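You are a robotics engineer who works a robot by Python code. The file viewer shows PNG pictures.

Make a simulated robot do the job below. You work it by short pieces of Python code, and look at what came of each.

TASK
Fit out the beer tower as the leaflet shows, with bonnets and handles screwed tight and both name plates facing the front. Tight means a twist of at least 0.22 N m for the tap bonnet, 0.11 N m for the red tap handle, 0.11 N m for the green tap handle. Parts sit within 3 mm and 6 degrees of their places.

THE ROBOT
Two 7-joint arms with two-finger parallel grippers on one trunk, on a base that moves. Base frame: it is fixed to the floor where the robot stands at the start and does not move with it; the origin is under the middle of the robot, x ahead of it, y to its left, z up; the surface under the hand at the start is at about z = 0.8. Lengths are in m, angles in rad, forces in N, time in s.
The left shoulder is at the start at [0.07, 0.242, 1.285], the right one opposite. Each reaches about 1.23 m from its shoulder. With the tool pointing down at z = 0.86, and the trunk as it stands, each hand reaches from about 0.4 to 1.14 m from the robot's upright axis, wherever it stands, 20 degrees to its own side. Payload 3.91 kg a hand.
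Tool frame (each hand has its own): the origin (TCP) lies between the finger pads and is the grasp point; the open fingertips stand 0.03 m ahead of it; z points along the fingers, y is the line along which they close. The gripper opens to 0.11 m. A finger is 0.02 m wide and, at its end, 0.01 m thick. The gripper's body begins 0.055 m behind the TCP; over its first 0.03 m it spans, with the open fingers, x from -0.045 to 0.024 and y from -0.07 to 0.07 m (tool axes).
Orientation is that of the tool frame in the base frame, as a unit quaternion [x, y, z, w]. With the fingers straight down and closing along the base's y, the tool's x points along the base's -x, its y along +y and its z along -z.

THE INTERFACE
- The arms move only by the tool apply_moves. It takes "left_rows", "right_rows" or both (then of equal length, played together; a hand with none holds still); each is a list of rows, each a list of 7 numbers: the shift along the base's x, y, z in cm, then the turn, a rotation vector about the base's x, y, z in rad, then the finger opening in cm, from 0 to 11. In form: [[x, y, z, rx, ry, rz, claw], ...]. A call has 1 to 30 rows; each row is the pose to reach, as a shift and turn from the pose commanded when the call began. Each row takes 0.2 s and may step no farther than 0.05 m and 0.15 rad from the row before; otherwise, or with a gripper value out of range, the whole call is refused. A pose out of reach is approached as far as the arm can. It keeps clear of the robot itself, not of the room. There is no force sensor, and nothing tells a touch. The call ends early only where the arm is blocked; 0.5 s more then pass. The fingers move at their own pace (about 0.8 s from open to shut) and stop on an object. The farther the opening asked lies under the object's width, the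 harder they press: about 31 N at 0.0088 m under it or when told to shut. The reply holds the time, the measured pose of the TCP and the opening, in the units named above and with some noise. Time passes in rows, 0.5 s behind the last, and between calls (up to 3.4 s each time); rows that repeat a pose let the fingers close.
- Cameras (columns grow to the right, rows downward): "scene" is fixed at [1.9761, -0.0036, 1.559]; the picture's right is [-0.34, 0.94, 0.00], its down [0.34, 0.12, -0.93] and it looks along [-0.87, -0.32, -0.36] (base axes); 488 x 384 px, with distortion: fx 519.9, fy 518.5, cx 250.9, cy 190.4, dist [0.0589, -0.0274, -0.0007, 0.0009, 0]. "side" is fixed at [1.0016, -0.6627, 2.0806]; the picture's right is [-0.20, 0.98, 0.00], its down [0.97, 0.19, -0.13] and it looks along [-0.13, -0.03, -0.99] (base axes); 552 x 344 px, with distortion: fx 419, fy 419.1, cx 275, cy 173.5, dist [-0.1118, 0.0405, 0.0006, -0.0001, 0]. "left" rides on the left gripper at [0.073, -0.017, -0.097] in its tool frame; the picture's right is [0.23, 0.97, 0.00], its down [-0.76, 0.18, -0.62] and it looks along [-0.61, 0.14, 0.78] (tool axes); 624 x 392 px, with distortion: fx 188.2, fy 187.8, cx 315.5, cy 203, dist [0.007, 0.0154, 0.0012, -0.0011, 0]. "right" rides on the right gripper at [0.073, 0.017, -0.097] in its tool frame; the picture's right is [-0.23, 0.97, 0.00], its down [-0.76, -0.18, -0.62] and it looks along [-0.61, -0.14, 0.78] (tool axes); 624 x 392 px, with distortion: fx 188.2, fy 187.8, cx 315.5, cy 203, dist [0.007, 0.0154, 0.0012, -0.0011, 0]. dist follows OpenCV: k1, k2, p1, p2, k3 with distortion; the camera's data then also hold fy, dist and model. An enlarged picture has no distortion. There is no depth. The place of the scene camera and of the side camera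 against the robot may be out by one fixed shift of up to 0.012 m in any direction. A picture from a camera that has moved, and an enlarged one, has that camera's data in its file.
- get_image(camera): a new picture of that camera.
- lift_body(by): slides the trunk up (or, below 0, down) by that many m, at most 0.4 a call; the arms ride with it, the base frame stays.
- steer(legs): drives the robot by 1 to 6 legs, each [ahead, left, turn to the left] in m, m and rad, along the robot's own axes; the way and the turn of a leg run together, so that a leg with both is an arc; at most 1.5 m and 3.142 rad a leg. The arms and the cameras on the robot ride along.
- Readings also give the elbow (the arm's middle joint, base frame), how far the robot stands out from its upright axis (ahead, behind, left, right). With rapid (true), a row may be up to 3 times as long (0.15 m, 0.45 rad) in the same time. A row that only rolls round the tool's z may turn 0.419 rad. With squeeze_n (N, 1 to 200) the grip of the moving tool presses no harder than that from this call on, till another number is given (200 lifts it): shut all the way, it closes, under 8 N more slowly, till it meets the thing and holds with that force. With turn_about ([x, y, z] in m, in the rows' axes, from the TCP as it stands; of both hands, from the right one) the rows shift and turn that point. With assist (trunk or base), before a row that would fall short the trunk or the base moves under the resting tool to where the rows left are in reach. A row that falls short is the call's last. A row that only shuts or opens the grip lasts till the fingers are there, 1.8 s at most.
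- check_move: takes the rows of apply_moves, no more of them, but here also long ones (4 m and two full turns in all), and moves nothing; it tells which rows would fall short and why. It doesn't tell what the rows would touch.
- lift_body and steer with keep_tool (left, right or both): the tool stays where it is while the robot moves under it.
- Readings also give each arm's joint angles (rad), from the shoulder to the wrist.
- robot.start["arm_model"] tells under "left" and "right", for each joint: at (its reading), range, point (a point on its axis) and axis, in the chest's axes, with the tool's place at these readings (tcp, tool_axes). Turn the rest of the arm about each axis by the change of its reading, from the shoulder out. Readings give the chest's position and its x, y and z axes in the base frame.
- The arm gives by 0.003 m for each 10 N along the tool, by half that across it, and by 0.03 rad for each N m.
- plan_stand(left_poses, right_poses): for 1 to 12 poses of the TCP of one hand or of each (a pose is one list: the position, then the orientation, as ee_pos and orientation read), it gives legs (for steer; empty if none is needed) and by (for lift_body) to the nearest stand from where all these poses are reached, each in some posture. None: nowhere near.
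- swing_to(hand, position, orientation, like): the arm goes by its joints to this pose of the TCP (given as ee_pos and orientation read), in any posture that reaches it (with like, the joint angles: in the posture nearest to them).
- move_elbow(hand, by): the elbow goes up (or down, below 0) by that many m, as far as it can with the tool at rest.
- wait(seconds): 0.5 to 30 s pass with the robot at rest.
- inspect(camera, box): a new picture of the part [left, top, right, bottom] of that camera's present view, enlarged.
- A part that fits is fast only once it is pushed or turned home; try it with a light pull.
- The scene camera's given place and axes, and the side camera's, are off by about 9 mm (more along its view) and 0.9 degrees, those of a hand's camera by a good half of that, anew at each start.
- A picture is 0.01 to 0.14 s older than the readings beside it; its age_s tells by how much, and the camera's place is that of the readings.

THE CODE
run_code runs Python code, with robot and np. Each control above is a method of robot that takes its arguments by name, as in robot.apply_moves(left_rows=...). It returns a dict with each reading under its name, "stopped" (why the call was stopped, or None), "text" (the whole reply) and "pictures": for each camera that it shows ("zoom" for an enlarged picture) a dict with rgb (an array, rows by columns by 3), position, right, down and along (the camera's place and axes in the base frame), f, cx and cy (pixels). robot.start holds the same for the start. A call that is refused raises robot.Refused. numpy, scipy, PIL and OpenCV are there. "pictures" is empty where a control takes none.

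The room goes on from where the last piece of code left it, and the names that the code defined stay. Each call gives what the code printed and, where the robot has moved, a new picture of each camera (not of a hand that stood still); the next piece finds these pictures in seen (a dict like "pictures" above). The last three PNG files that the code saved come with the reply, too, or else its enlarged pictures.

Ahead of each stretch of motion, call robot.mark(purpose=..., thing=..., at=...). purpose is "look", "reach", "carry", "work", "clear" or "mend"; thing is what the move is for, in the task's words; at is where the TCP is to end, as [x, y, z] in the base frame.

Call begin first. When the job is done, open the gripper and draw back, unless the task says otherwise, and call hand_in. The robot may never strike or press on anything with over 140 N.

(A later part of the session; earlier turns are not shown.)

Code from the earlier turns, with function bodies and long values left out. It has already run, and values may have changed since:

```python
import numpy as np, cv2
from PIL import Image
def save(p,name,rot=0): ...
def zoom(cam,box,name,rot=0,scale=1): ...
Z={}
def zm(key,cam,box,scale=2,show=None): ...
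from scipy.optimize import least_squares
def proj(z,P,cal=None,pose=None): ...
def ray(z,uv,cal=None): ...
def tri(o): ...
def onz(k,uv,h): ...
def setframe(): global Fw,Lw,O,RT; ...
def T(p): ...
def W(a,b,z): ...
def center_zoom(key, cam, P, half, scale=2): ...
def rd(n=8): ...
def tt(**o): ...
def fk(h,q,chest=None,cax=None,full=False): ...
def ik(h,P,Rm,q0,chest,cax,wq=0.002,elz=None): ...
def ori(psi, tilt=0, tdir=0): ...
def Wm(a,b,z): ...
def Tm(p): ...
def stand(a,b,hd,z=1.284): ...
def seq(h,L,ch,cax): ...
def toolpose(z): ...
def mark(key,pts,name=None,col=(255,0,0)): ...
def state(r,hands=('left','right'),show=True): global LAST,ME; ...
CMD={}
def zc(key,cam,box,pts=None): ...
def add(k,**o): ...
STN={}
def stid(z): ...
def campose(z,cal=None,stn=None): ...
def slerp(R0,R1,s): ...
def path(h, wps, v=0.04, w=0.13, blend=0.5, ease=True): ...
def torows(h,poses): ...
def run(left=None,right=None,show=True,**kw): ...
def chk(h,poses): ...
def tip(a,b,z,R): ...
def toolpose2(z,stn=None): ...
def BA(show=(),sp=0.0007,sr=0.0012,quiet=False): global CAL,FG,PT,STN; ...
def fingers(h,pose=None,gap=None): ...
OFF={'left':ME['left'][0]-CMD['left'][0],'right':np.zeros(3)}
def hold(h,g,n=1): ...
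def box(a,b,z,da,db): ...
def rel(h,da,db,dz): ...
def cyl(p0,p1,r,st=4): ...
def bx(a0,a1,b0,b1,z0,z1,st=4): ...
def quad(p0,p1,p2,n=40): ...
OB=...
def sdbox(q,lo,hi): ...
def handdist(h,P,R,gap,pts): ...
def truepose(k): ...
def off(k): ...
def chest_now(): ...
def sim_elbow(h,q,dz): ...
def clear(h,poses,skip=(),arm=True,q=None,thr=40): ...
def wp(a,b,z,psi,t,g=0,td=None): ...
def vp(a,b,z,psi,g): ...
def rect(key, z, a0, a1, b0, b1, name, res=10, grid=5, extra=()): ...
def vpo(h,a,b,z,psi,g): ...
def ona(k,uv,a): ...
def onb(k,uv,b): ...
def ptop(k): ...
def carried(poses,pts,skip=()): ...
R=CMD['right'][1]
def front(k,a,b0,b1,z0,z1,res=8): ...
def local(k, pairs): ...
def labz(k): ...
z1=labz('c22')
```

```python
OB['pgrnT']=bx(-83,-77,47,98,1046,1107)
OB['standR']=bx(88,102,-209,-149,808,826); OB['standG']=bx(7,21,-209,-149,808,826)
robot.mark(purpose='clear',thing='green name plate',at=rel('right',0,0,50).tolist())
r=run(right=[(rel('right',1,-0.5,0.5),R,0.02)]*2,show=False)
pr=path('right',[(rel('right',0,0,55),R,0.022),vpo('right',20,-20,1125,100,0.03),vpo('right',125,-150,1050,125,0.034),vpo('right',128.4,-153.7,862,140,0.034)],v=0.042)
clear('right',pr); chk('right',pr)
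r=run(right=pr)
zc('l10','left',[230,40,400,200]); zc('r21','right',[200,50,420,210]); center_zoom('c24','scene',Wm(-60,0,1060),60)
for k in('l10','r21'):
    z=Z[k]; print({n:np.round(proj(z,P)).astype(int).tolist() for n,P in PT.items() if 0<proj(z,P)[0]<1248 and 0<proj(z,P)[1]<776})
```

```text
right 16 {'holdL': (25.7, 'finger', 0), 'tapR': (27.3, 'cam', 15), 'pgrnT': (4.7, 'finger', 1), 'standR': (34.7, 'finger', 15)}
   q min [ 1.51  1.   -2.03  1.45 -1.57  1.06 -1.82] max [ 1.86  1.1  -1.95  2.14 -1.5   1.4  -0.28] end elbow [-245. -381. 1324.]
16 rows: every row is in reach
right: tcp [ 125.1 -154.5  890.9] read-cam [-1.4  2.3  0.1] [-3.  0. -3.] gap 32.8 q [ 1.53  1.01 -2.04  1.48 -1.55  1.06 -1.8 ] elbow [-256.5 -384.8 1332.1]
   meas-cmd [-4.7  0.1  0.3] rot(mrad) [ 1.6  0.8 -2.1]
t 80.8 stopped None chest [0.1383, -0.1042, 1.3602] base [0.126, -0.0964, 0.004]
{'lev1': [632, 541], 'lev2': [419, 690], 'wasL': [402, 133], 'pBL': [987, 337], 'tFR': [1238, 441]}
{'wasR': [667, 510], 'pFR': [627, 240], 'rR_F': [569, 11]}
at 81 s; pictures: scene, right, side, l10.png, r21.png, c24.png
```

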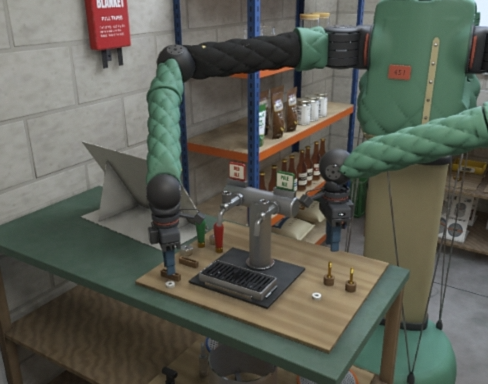

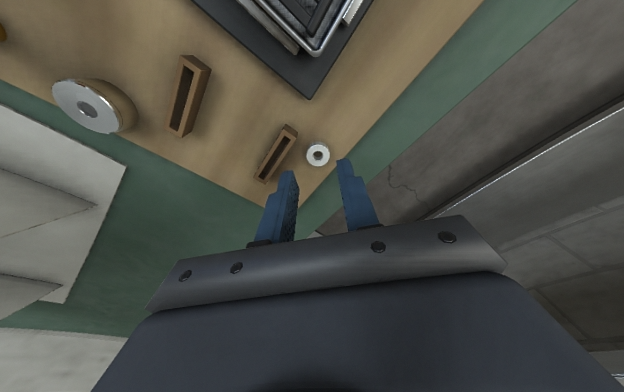

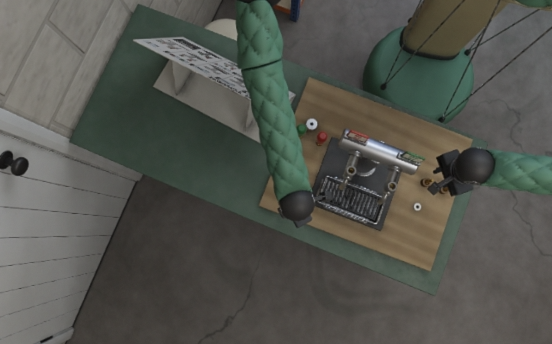

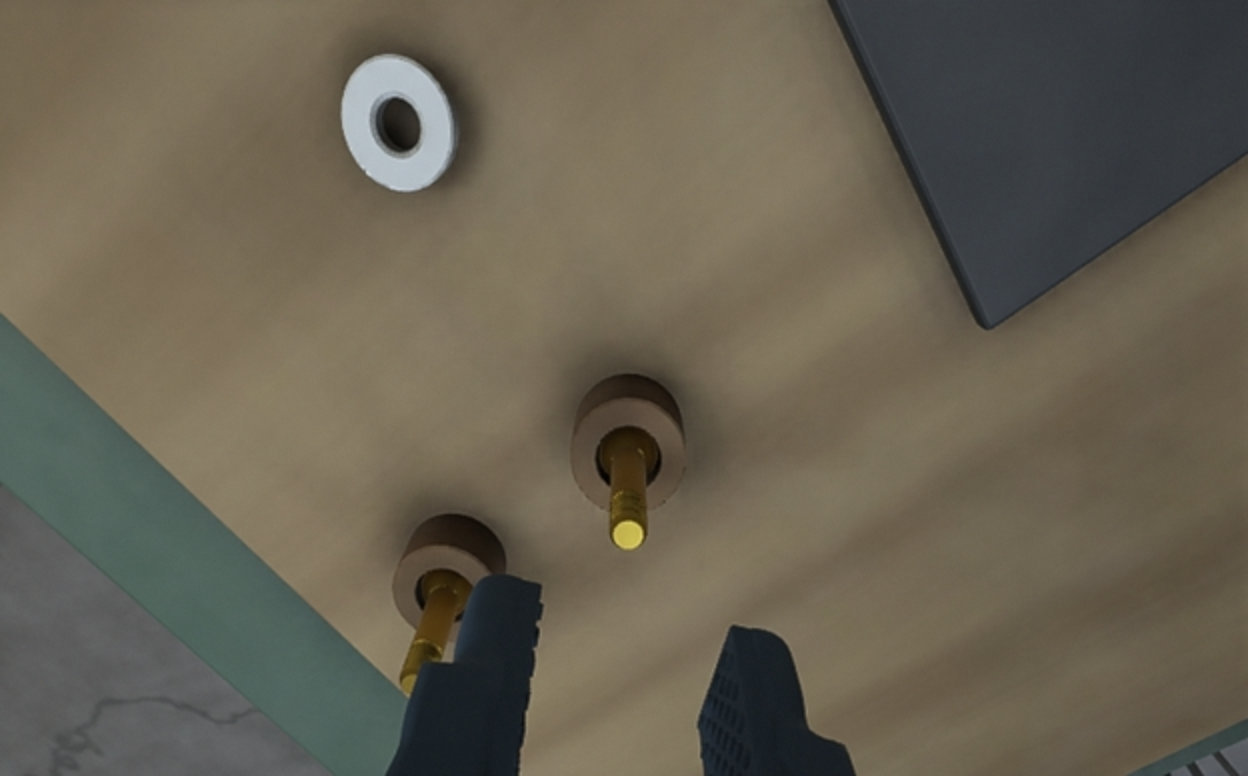

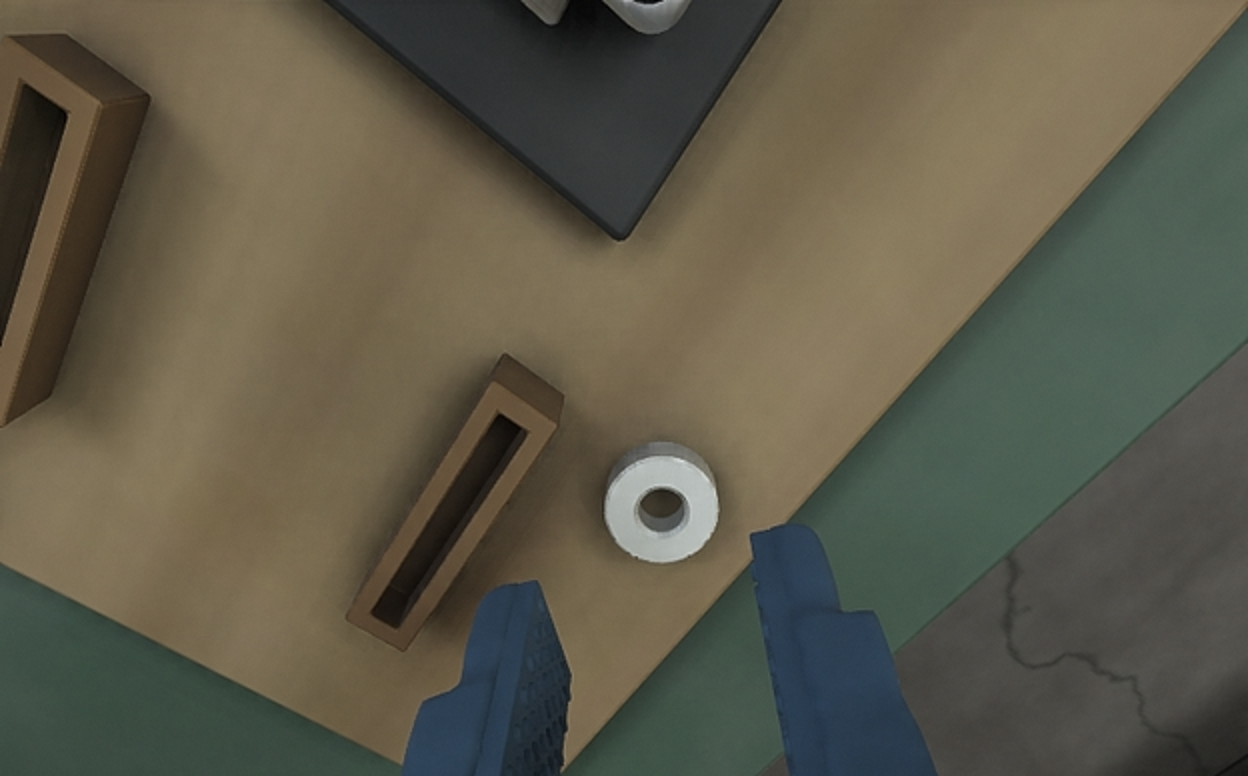

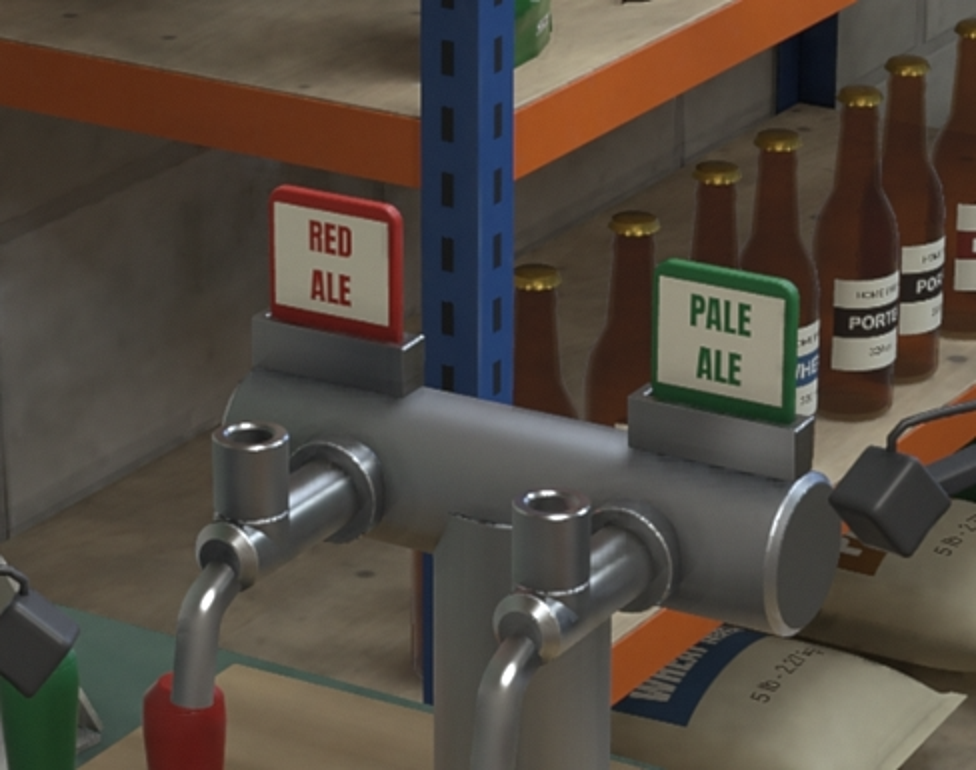

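```python
add('l10',lev1=(628,535),wasL=(398,123),pBL=(988,327)); add('r21',wasR=(661,509),pFR=(622,238))
BA(show=('lev1','lev2','wasL','wasR'),sp=0.0012,quiet=True); OFF['left']=off('l10'); OFF['right']=off('r21')
a,b,z=Tm(PT['lev1'])
pl=path('left',[vpo('left',a,b,885,310,0.026),vpo('left',a,b,852,310,0.018)],v=0.025)
clear('left',pl)
robot.mark(purpose='reach',thing='tap lever',at=pl[-1][0].tolist())
r=run(left=pl+[(pl[-1][0],pl[-1][1],0)])
zc('l11','left',[260,110,370,200])
R=CMD['left'][1]
robot.mark(purpose='carry',thing='tap lever',at=vpo('left',0,-55,1075,310,0)[0].tolist())
r=run(left=path('left',[(rel('left',0,0,50),R,0)],v=0.025))
zc('l12','left',[260,110,370,200]); center_zoom('c25','scene',Wm(a,b,880),30)
```

```text
cost 117.0 fing [ 9.5231 55.3757 29.9763]
side [ 0.4 -3.3 -4.4  1.3  1.3 10.5]
scene [-7.9 -1.1 15.2 -9.   0.9  2.3]
left [ 0.3  1.2 -6.9 -4.9  2.  -0.2]
right [-1.2  1.1 -5.9 -2.1 -0.7  6.1]
lev1 [-94.5 201.7 876.1] {}
lev2 [-94.2 261.5 876. ] {}
wasL [-14.3 201.4 819.1] {}
wasR [ 128.  -154.   818.5] {}
bon1 [-137.4 -190.5  831.9] {'r9': [-1.0, 9.0]}
pBL [-124.3  119.6  817.3] {'c3': [2.0, 4.0], 'l5': [-1.0, -5.0]}
tool s5 [-0.  4.]
tool s5 [ 4. -4.]
left true tcp [-96.1 203.7 950.2] true-cmd [-1.3  1.7  5.2] rot [ 3.3 -2.9 -0.7]
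right true tcp [ 125.9 -154.2  890.9] true-cmd [-4.   0.4  0.3] rot [ 1.6  0.6 -1.9]
left 5 {'bar': (26.9, 'cam', 2), 'lev1': (5.0, 'finger', 4), 'lev2': (36.3, 'finger', 3)}
   q min [ 1.47  0.19 -2.02  1.7  -1.74  1.12  0.52] max [ 1.54  0.22 -1.98  1.77 -1.69  1.17  0.53] end elbow [-209.  633. 1289.]
left: tcp [-94.8 200.7 879.9] read-cam [-0.3  0.4 -0.5] [6. 1. 0.] gap 7.0 q [ 1.48  0.2  -2.02  1.72 -1.76  1.12  0.53] elbow [-216.3  636.1 1299.5]
   meas-cmd [-1.6  0.7  3.1] rot(mrad) [-2.3  1.1 -2.7]
t 82.9 stopped None chest [0.1383, -0.1039, 1.3629] base [0.126, -0.0964, 0.004]
left: tcp [-95.3 202.7 930.5] read-cam [-0.8  1.2  0.7] [2. 2. 0.] gap 7.0 q [ 1.54  0.22 -1.99  1.77 -1.7   1.15  0.54] elbow [-218.4  648.4 1333.3]
   meas-cmd [-2.1  2.7  3.7] rot(mrad) [-0.1  1.3 -2.6]
t 84.3 stopped None chest [0.1372, -0.1037, 1.3628] base [0.126, -0.0964, 0.004]
at 84 s; pictures: scene, left, side, l11.png, l12.png, c25.png
```

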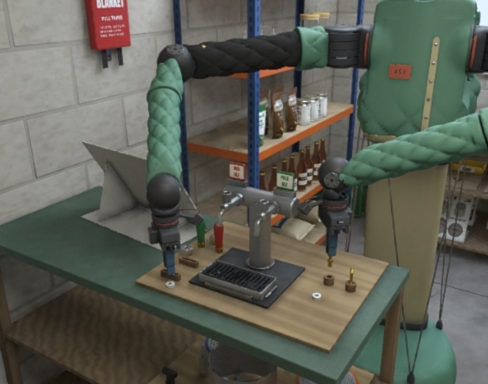

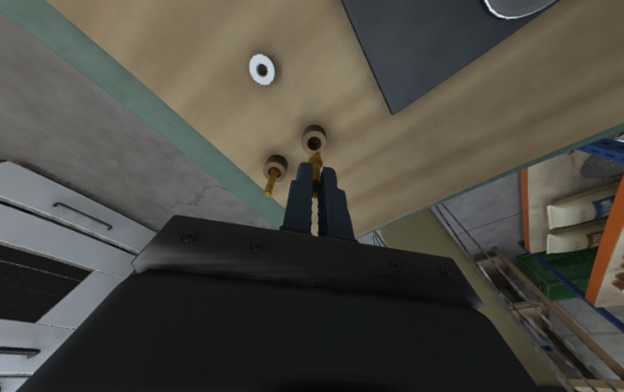

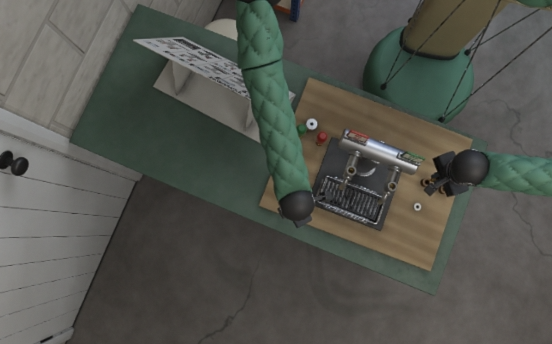

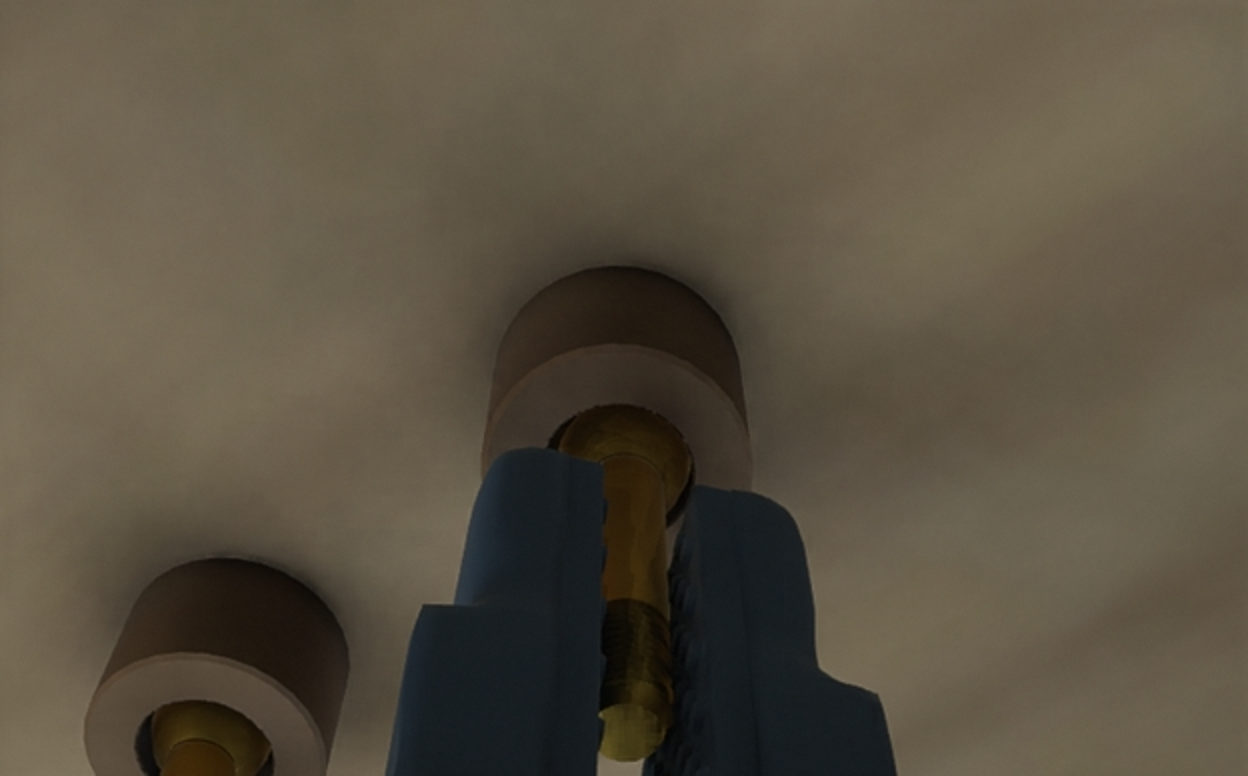

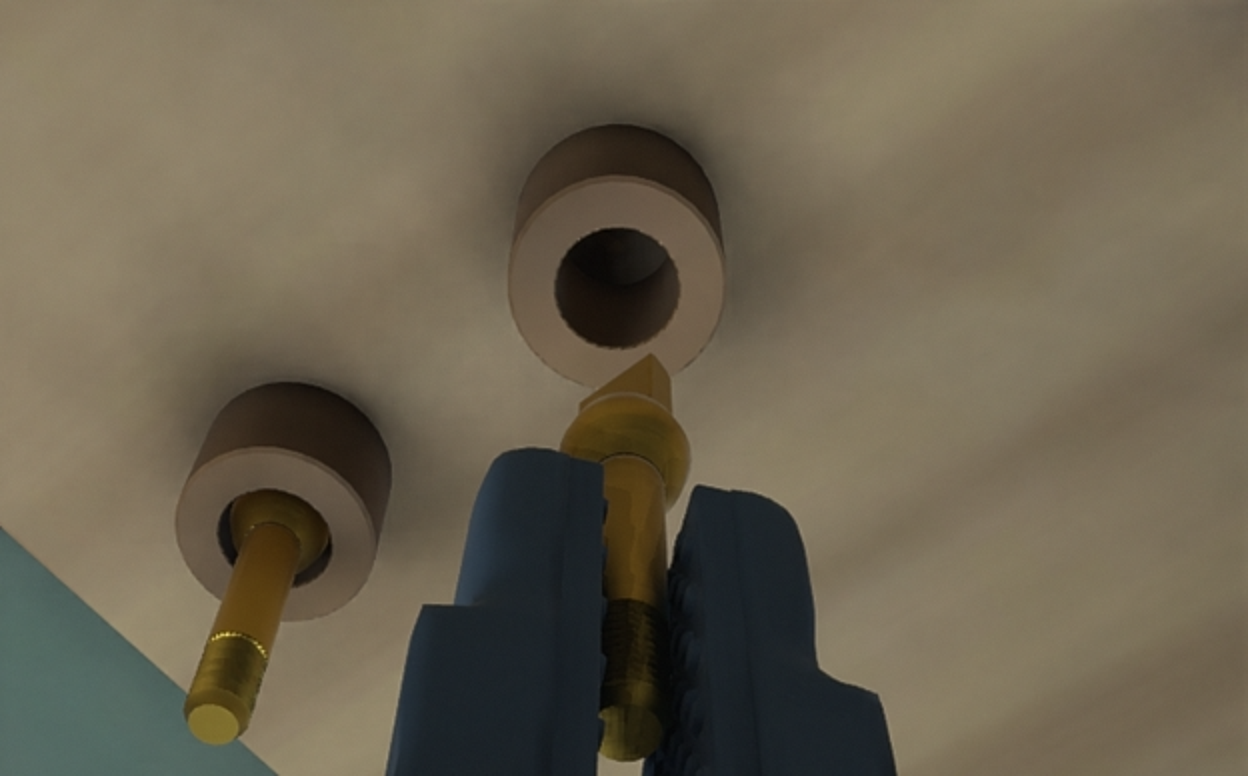

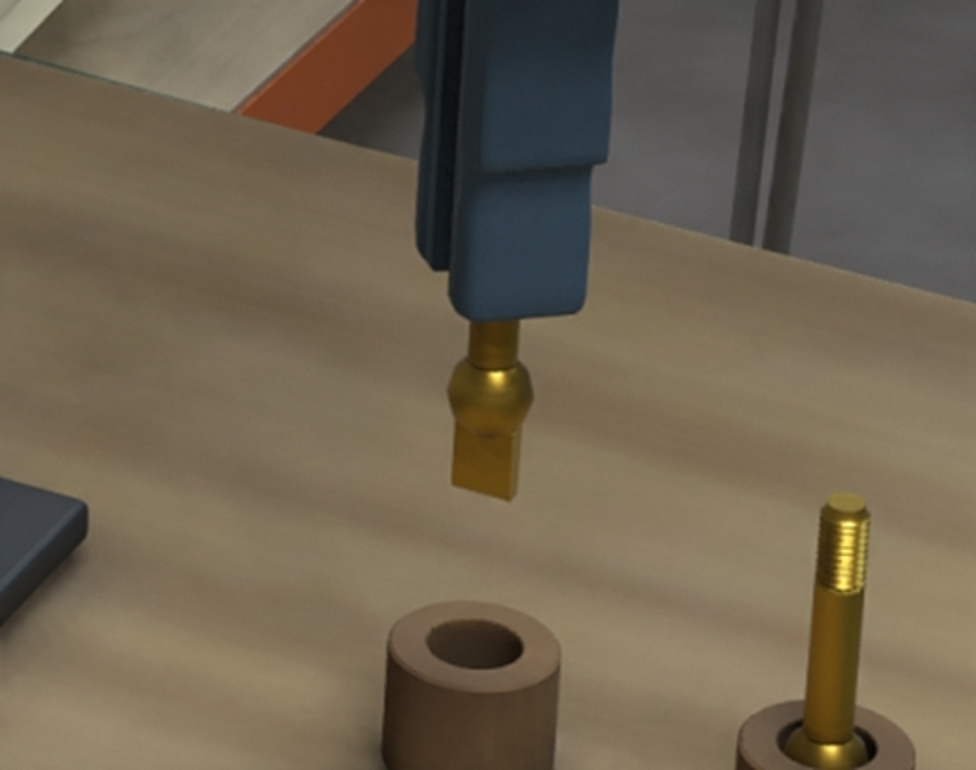

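```python
zc('l13','left',[200,0,470,200])
print({n:np.round(proj(Z['l13'],PT[n])).tolist() for n in('wasL','pBL','lev2')})
local('l12',[('lev2',(213,723))]); off('l12')
p1=tt(l12=(651,354),c25=(451,485)); p2=tt(l12=(581,404),c25=(511,501)); pb=tt(l12=(625,452),c25=(490,395))
for k,us in(('l12',((651,354),(581,404),(669,374))),('c25',((451,485),(511,501),(517,494)))):
    q=[T(onz(k,u,(p1[2]+p2[2])/2))*1000 for u in us]; d=q[1]-q[0]; print(k,np.round(q,1),np.degrees(np.arctan2(d[1],d[0])))
center_zoom('s10','side',(PT['tapR']+PT['tapL'])/2,30)
im1=rect('s10',1030,-20,20,-75,-35,None,res=14); im2=rect('s10',1030,-20,20,35,75,None,res=14)
Image.fromarray(np.hstack([np.array(im1),np.array(im2)])).save('a.png')
```

```text
{'wasL': [343.0, 258.0], 'pBL': [858.0, 434.0], 'lev2': [362.0, 748.0]}
local [ 1.3 -1.   0.3  0.1  0.2  0. ] res [ 0.1 -0.1]
left true tcp [-95.5 201.3 929.6] true-cmd [-2.3  1.3  2.8] rot [-0.3  1.3 -2.6]
[-94.1 196.4 860.1] {'l12': [0.0, -2.0], 'c25': [1.0, -0.0]}
[-94.3 206.5 860. ] {'l12': [-0.0, 0.0], 'c25': [-0.0, 0.0]}
[-95.4 201.2 877.2] {'l12': [-1.0, 3.0], 'c25': [-2.0, 1.0]}
l12 [[-94.2 196.6 860.1]
 [-94.2 206.5 860.1]
 [-97.3 196.4 860.1]] 90.05638055075497
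c25 [[-94.  196.3 860.1]
 [-94.1 206.6 860.1]
 [-96.7 206.6 860.1]] 90.60710566944701
at 84 s; pictures: l13.png, s10.png, a.png
```

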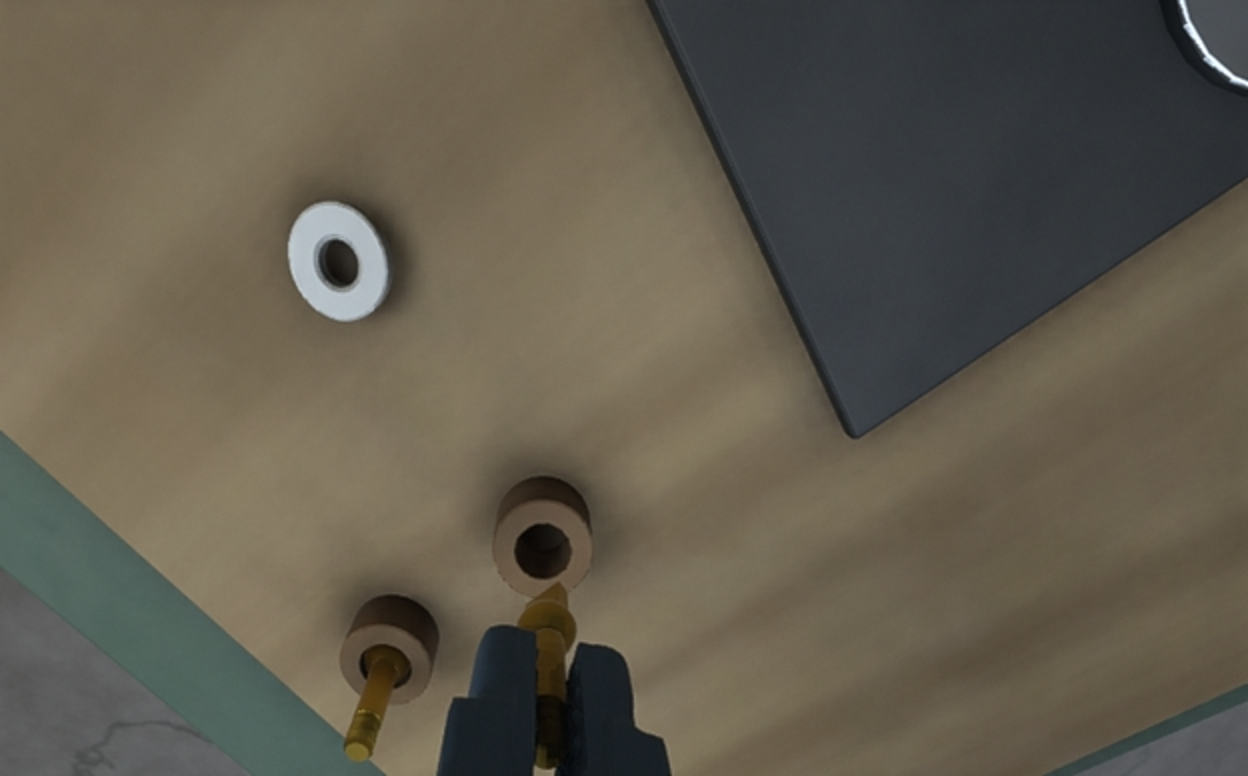

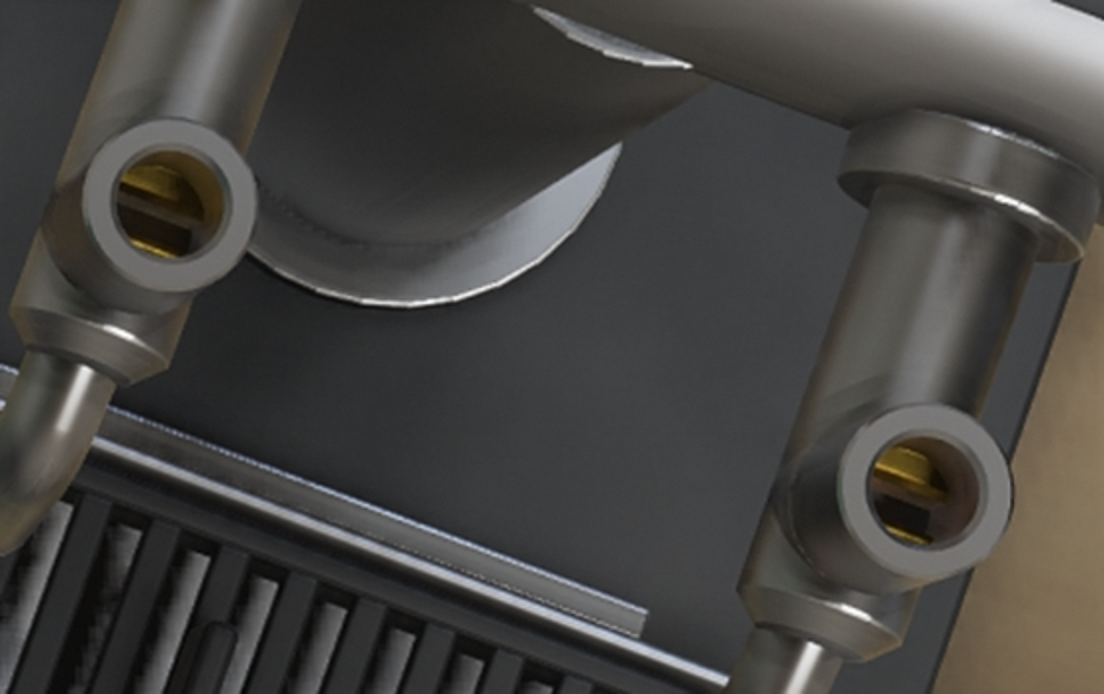

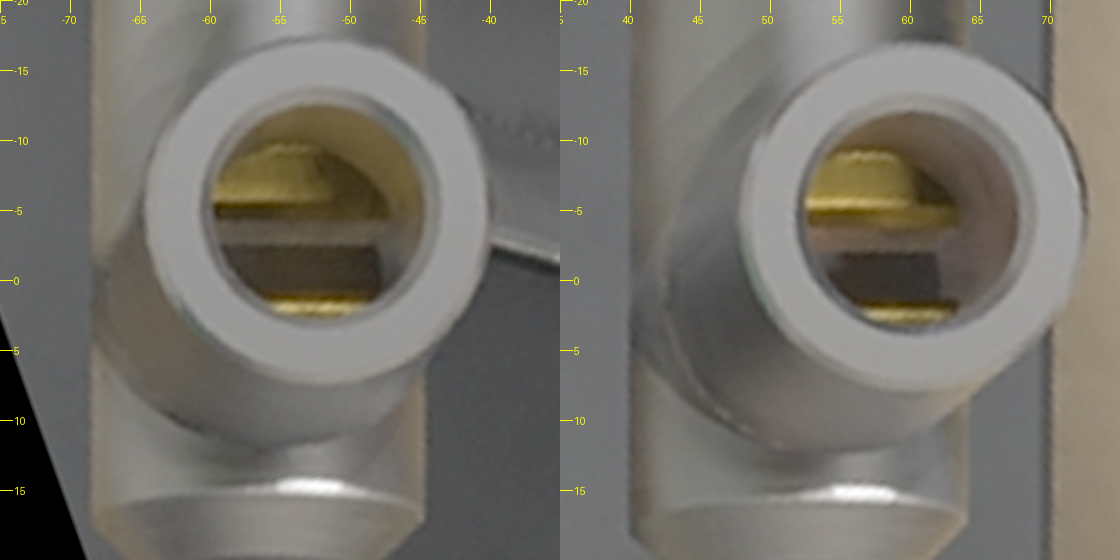

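```python
OFF['left']=off('l12'); del OB['lev1']
aR,bR,zR=Tm(PT['tapR']); aL,bL,zL=Tm(PT['tapL'])
pl=path('left',[vpo('left',-70,195,1040,310,0),vpo('left',0,130,1122,310,0),vpo('left',aR,bR+10,1122,310,0),vpo('left',aR,bR,1098,310,0)],v=0.04)
clear('left',pl); chk('left',pl); LEV=cyl((0,0,5),(0,0,70),7)/1000; carried(pl,LEV)
r=run(left=pl)
zc('l14','left',[260,110,370,200]); zc('l15','left',[130,0,490,230]); center_zoom('c26','scene',Wm(0,-55,1065),25)
z=Z['l15']; print({n:np.round(proj(z,P)).astype(int).tolist() for n,P in PT.items() if 0<proj(z,P)[0]<1248 and 0<proj(z,P)[1]<776})
```

```text
left true tcp [-95.5 201.3 929.6] true-cmd [-2.3  1.3  2.8] rot [-0.3  1.3 -2.6]
left 14 {'bar': (31.5, 'cam', 0), 'pgrnT': (37.7, 'body', 4)}
   q min [ 1.54 -0.24 -1.99  1.22 -1.68  1.16  0.37] max [ 1.71  0.22 -1.77  1.77 -1.39  1.4   0.52] end elbow [-186.  400. 1401.]
14 rows: every row is in reach
  part tapR 5.3 13
  part tapL 27.2 9
left: tcp [  -0.2  -54.7 1128.2] read-cam [-1.3 -0.1 -0.6] [2. 1. 2.] gap 7.0 q [ 1.67 -0.22 -1.77  1.26 -1.42  1.38  0.4 ] elbow [-194.6  412.3 1414.3]
   meas-cmd [-2.   1.8  3. ] rot(mrad) [-1.3  0.8 -1.5]
t 87.5 stopped None chest [0.1371, -0.1061, 1.3663] base [0.126, -0.0964, 0.004]
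{'tapR': [641, 509], 'tapL': [390, 686], 'lev1': [434, 709], 'lev2': [380, 744], 'wasL': [370, 591], 'bon1': [965, 398], 'bon2': [960, 178], 'hred': [910, 423], 'hgrn': [1047, 334], 'pBR': [838, 448], 'pBL': [554, 634], 'pFR': [628, 66], 'pFL': [313, 394], 'bBR': [1115, 513], 'tBR': [690, 727], 'tFL': [461, 767], 'tFR': [630, 666], 'hR_BR': [916, 641], 'hR_BL': [757, 723], 'hR_FL': [737, 701], 'hR_FR': [899, 613], 'rB_R': [666, 336], 'rB_L': [489, 482], 'rF_R': [555, 164], 'rF_L': [372, 354], 'rR_B': [694, 270], 'rR_F': [626, 153], 'rL_B': [437, 487], 'rL_F': [362, 411], 'tabB': [923, 583], 'tabF': [905, 551], 'gBR': [1050, 521], 'gBL': [815, 649], 'gFL': [769, 585]}
at 88 s; pictures: scene, left, side, l14.png, l15.png, c26.png
```

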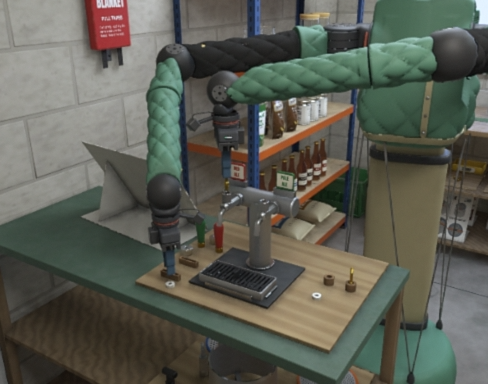

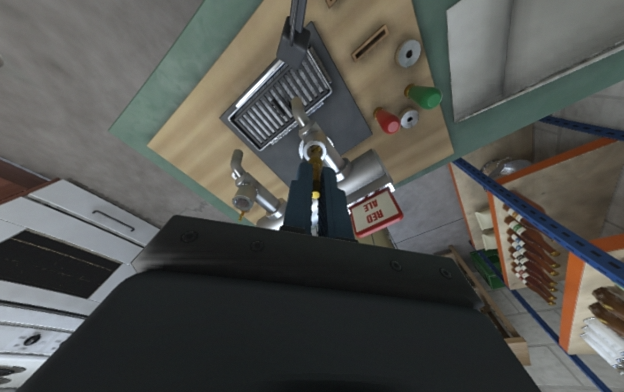

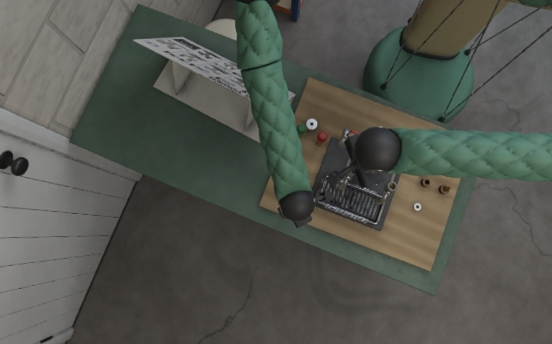

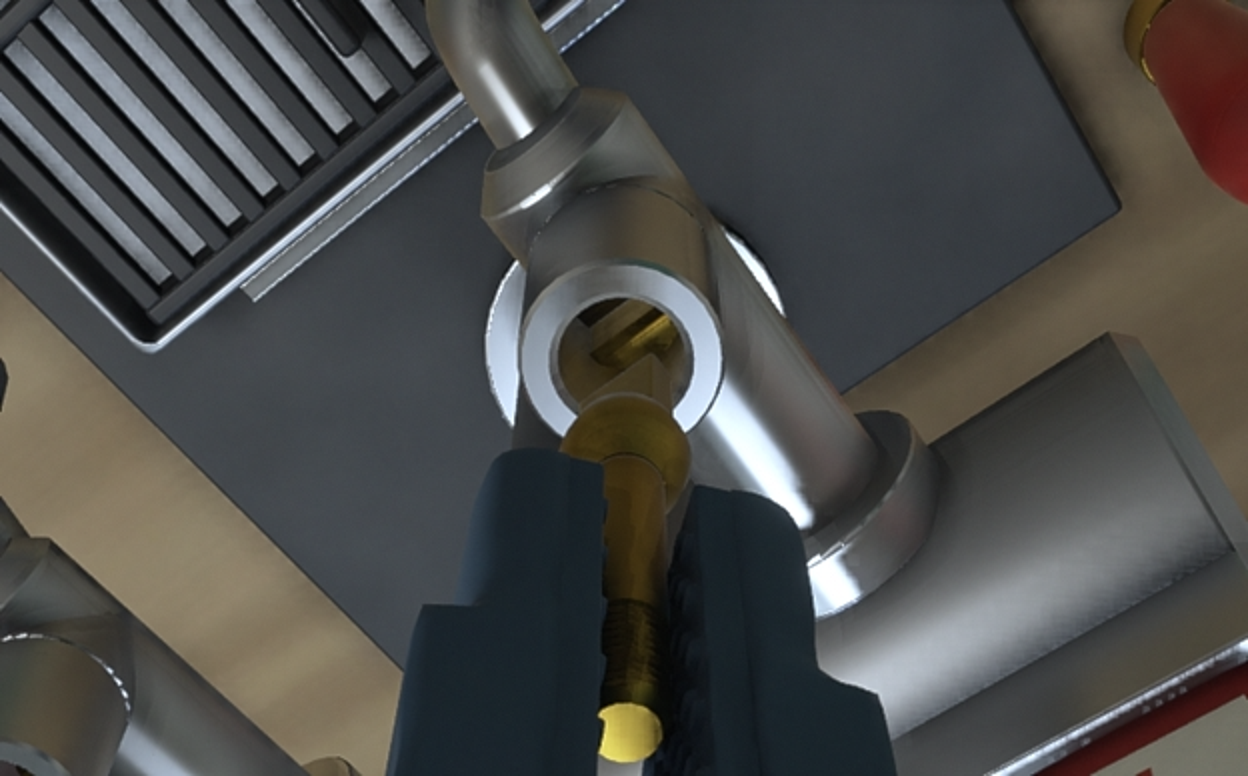

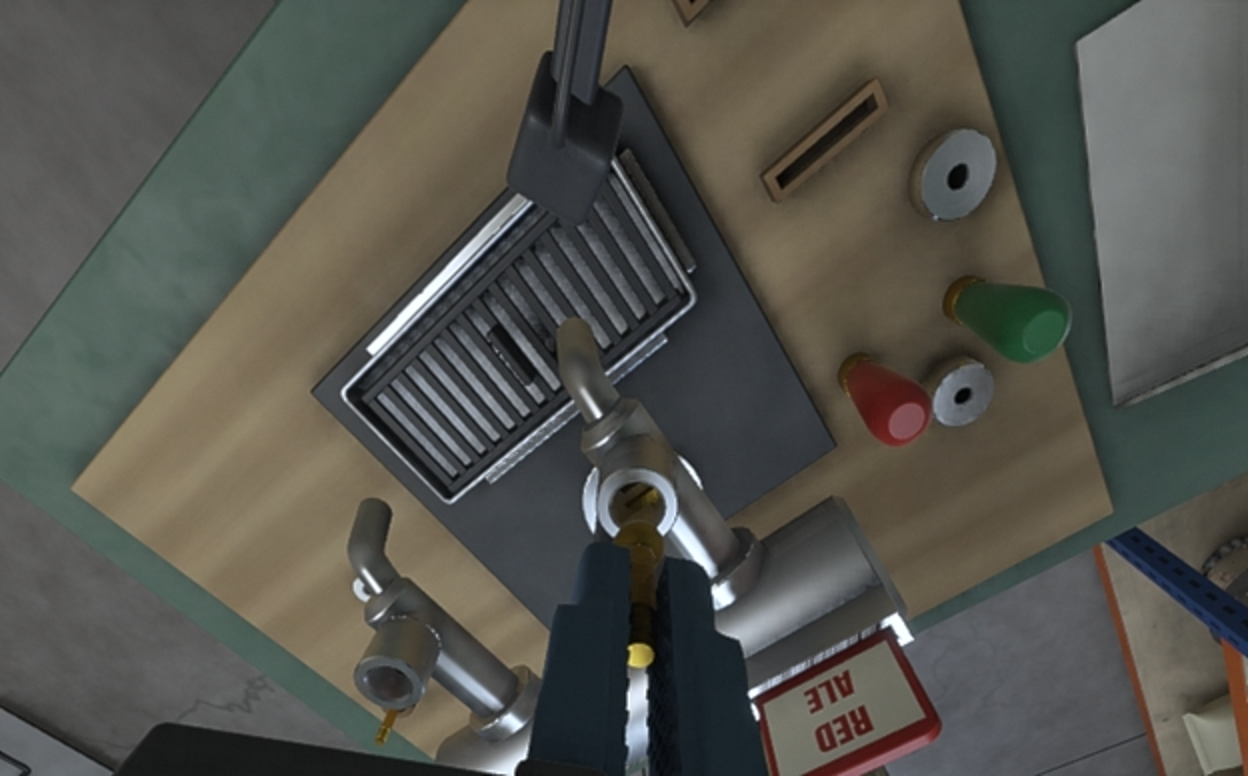

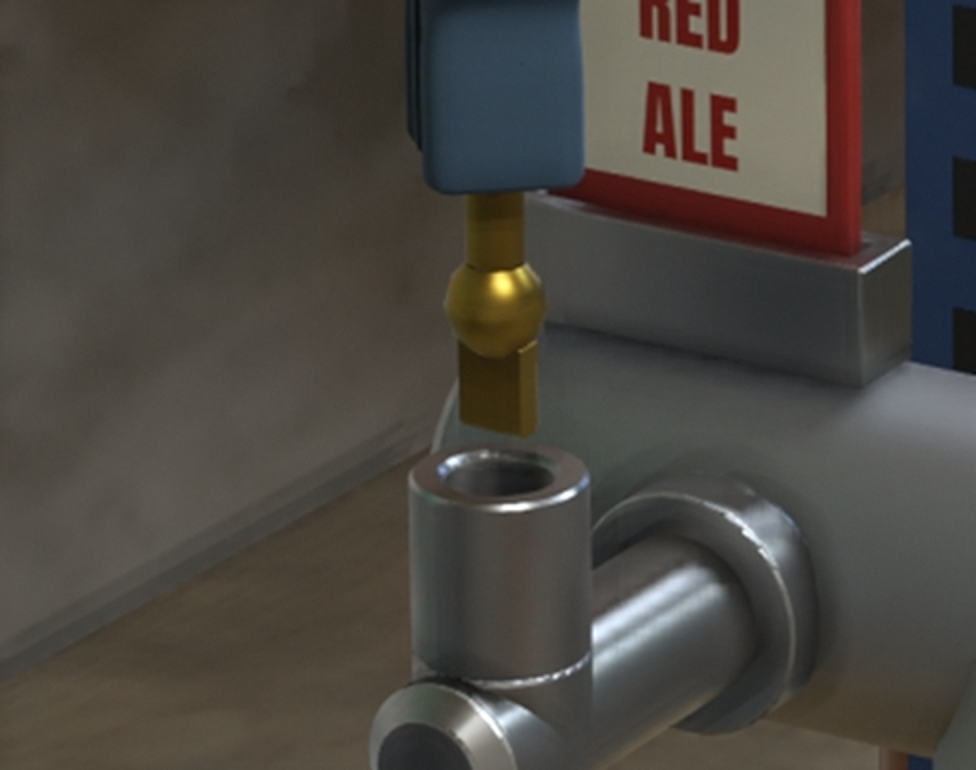

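```python
from scipy.ndimage import map_coordinates,gaussian_filter,gaussian_filter1d
def circ(k,a,b,z,r,w=1.5,sign=0,arc=(0,360),ch=None,it=3,fixr=False,show=None):
    zz=Z[k]; g=zz['rgb'].astype(float); g=g.mean(2) if ch is None else g@np.array(ch,float); g=gaussian_filter(g,0.7)
    th=np.radians(np.arange(arc[0],arc[1],3.)); c=np.array([a,b,r],float)
    for i in range(it):
        rr=c[2]+np.linspace(-w,w,61); A=c[0]+np.outer(np.cos(th),rr); B=c[1]+np.outer(np.sin(th),rr)
        uv=(proj(zz,O+np.stack([A,B,np.full_like(A,z)],-1)/1000@RT.T)+.5)/zz['scale']-.5
        d=gaussian_filter1d(map_coordinates(g,[uv[...,1],uv[...,0]],order=1),1.5,axis=1,order=1,mode='nearest'); d=abs(d) if sign==0 else d*sign
        j=d[:,2:-2].argmax(1)+2; I=np.arange(len(th)); wt=np.sqrt(np.clip(d[I,j]/np.percentile(d[I,j],70),0,1)); pa,pb=A[I,j],B[I,j]
        s=least_squares(lambda x:np.r_[wt*(np.hypot(pa-x[0],pb-x[1])-x[2]),(x[2]-r)*(30 if fixr else 0.1)],c,loss='cauchy',f_scale=0.1); c=s.x; w=max(w*0.6,0.6)
    print(k,'circle',np.round(c,2),'inliers',round(np.mean(abs(np.hypot(pa-c[0],pb-c[1])-c[2])<0.2),2))
    if show: rect(k,z,c[0]-22,c[0]+22,c[1]-22,c[1]+22,show,res=16,extra=[tuple(c)])
    return c
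def uvof(k,c,z): return tuple(proj(Z[k],Wm(c[0],c[1],z)))
add('l15',bon1=(963,397),bon2=(958,176),hred=(907,420),hgrn=(1045,332),pBR=(835,446),pFR=(627,65),pFL=(313,391),bBR=(1112,511),tapL=(385,683))
c=circ('l14',*Tm(onz('l14',(624,362),zR/1000))[:2],zR,12,sign=-1,show='a.png'); c2=circ('l14',c[0],c[1],zR,8.3,sign=1)
add('l14',tapR=uvof('l14',c2,zR),pBR=(1120,208))
add('c26',tapR=(500,476))
BA(show=('tapR','tapL','bon1','bon2','hred','hgrn'),sp=0.0012,quiet=True); off('l14')
p1=tt(l14=(651,354),c26=(459,423)); p2=tt(l14=(581,404),c26=(523,437)); pb=tt(l14=(625,452),c26=(495,307))
```

```text
l14 circle [  0.17 -54.52  11.56] inliers 0.72
l14 circle [ -0.29 -54.37   8.22] inliers 0.53
cost 128.8 fing [ 9.5335 55.4246 30.013 ]
side [ 1.2 -4.2 -4.5  0.5  0.8 10.6]
scene [ -7.6  -3.3  15.4 -10.5   0.8   2.8]
left [ 0.3  1.  -7.1 -6.1  1.9 -0.3]
right [-1.1  1.1 -6.  -2.3 -0.8  5.9]
tapR [  -0.8  -55.  1052.5] {}
tapL [  -0.    55.2 1052.7] {}
bon1 [-137.3 -190.4  831.9] {'r9': [-1.0, 9.0]}
bon2 [ -35.9 -223.7  831.4] {}
hred [ -95.7 -148.4  904.8] {}
hgrn [ -96.4 -213.4  904.2] {}
pBL [-124.2  119.7  817.3] {'c3': [2.0, 4.0], 'l5': [-1.0, -6.0]}
tool s5 [-0.  4.]
tool s5 [ 3. -4.]
left true tcp [  -0.7  -55.4 1128.5] true-cmd [-2.5  1.1  3.3] rot [-0.8  1.7 -1.2]
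[   0.7  -60.2 1059.3] {'l14': [0.0, -1.0], 'c26': [0.0, -0.0]}
[   0.6  -50.2 1059.2] {'l14': [-0.0, 0.0], 'c26': [-0.0, 0.0]}
[  -0.7  -55.5 1076.2] {'l14': [-1.0, 4.0], 'c26': [-3.0, 1.0]}
at 88 s; pictures: a.png
```

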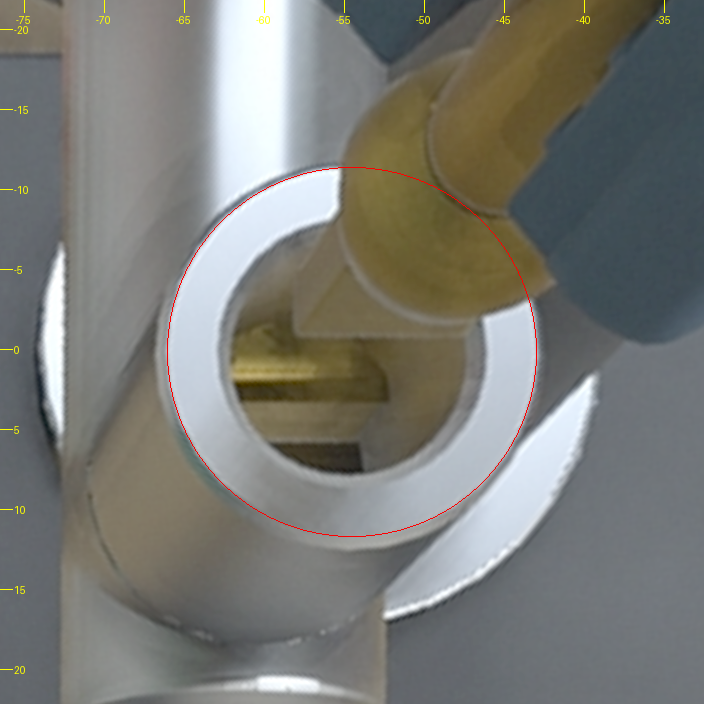

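```python
R=CMD['left'][1]
robot.mark(purpose='carry',thing='tap lever',at=rel('left',0.3,0.2,-30).tolist())
r=run(left=[(rel('left',0.3,0.2,z),R,0) for z in(-3,-9,-15,-20,-24,-27)])
zc('l16','left',[260,110,370,200]); center_zoom('c27','scene',Wm(0,-55,1065),25)
def shift(k0,k1,box):
    x0,y0,x1,y1=[v//2 for v in box]; a=cv2.resize(Z[k0]['rgb'][y0:y1,x0:x1],None,fx=4,fy=4,interpolation=cv2.INTER_CUBIC); b=cv2.resize(Z[k1]['rgb'],None,fx=4,fy=4,interpolation=cv2.INTER_CUBIC)
    m=cv2.matchTemplate(b,a,cv2.TM_CCOEFF_NORMED); _,v,_,l=cv2.minMaxLoc(m); return np.array([l[0]/2-x0*2,l[1]/2-y0*2]),v
s,v=shift('c26','c27',(420,100,590,200)); print(s,v,Tm(ona('c26',(505,190),14)),Tm(ona('c27',np.array([505,190])+s,14)))
```

```text
left: tcp [   1.1  -54.6 1101. ] read-cam [-0.9  1.7 -1.3] [5. 1. 0.] gap 7.0 q [ 1.64 -0.22 -1.79  1.25 -1.44  1.36  0.4 ] elbow [-190.6  410.1 1397.9]
   meas-cmd [-1.   1.7  2.9] rot(mrad) [-1.9  0.5 -2.7]
t 89.0 stopped None chest [0.1369, -0.1063, 1.3663] base [0.126, -0.0964, 0.004]
[2.5 1.5] 0.7927572727203369 [  14.   -43.5 1100. ] [  14.   -43.1 1099.9]
at 89 s; pictures: scene, left, side, l16.png, c27.png
```

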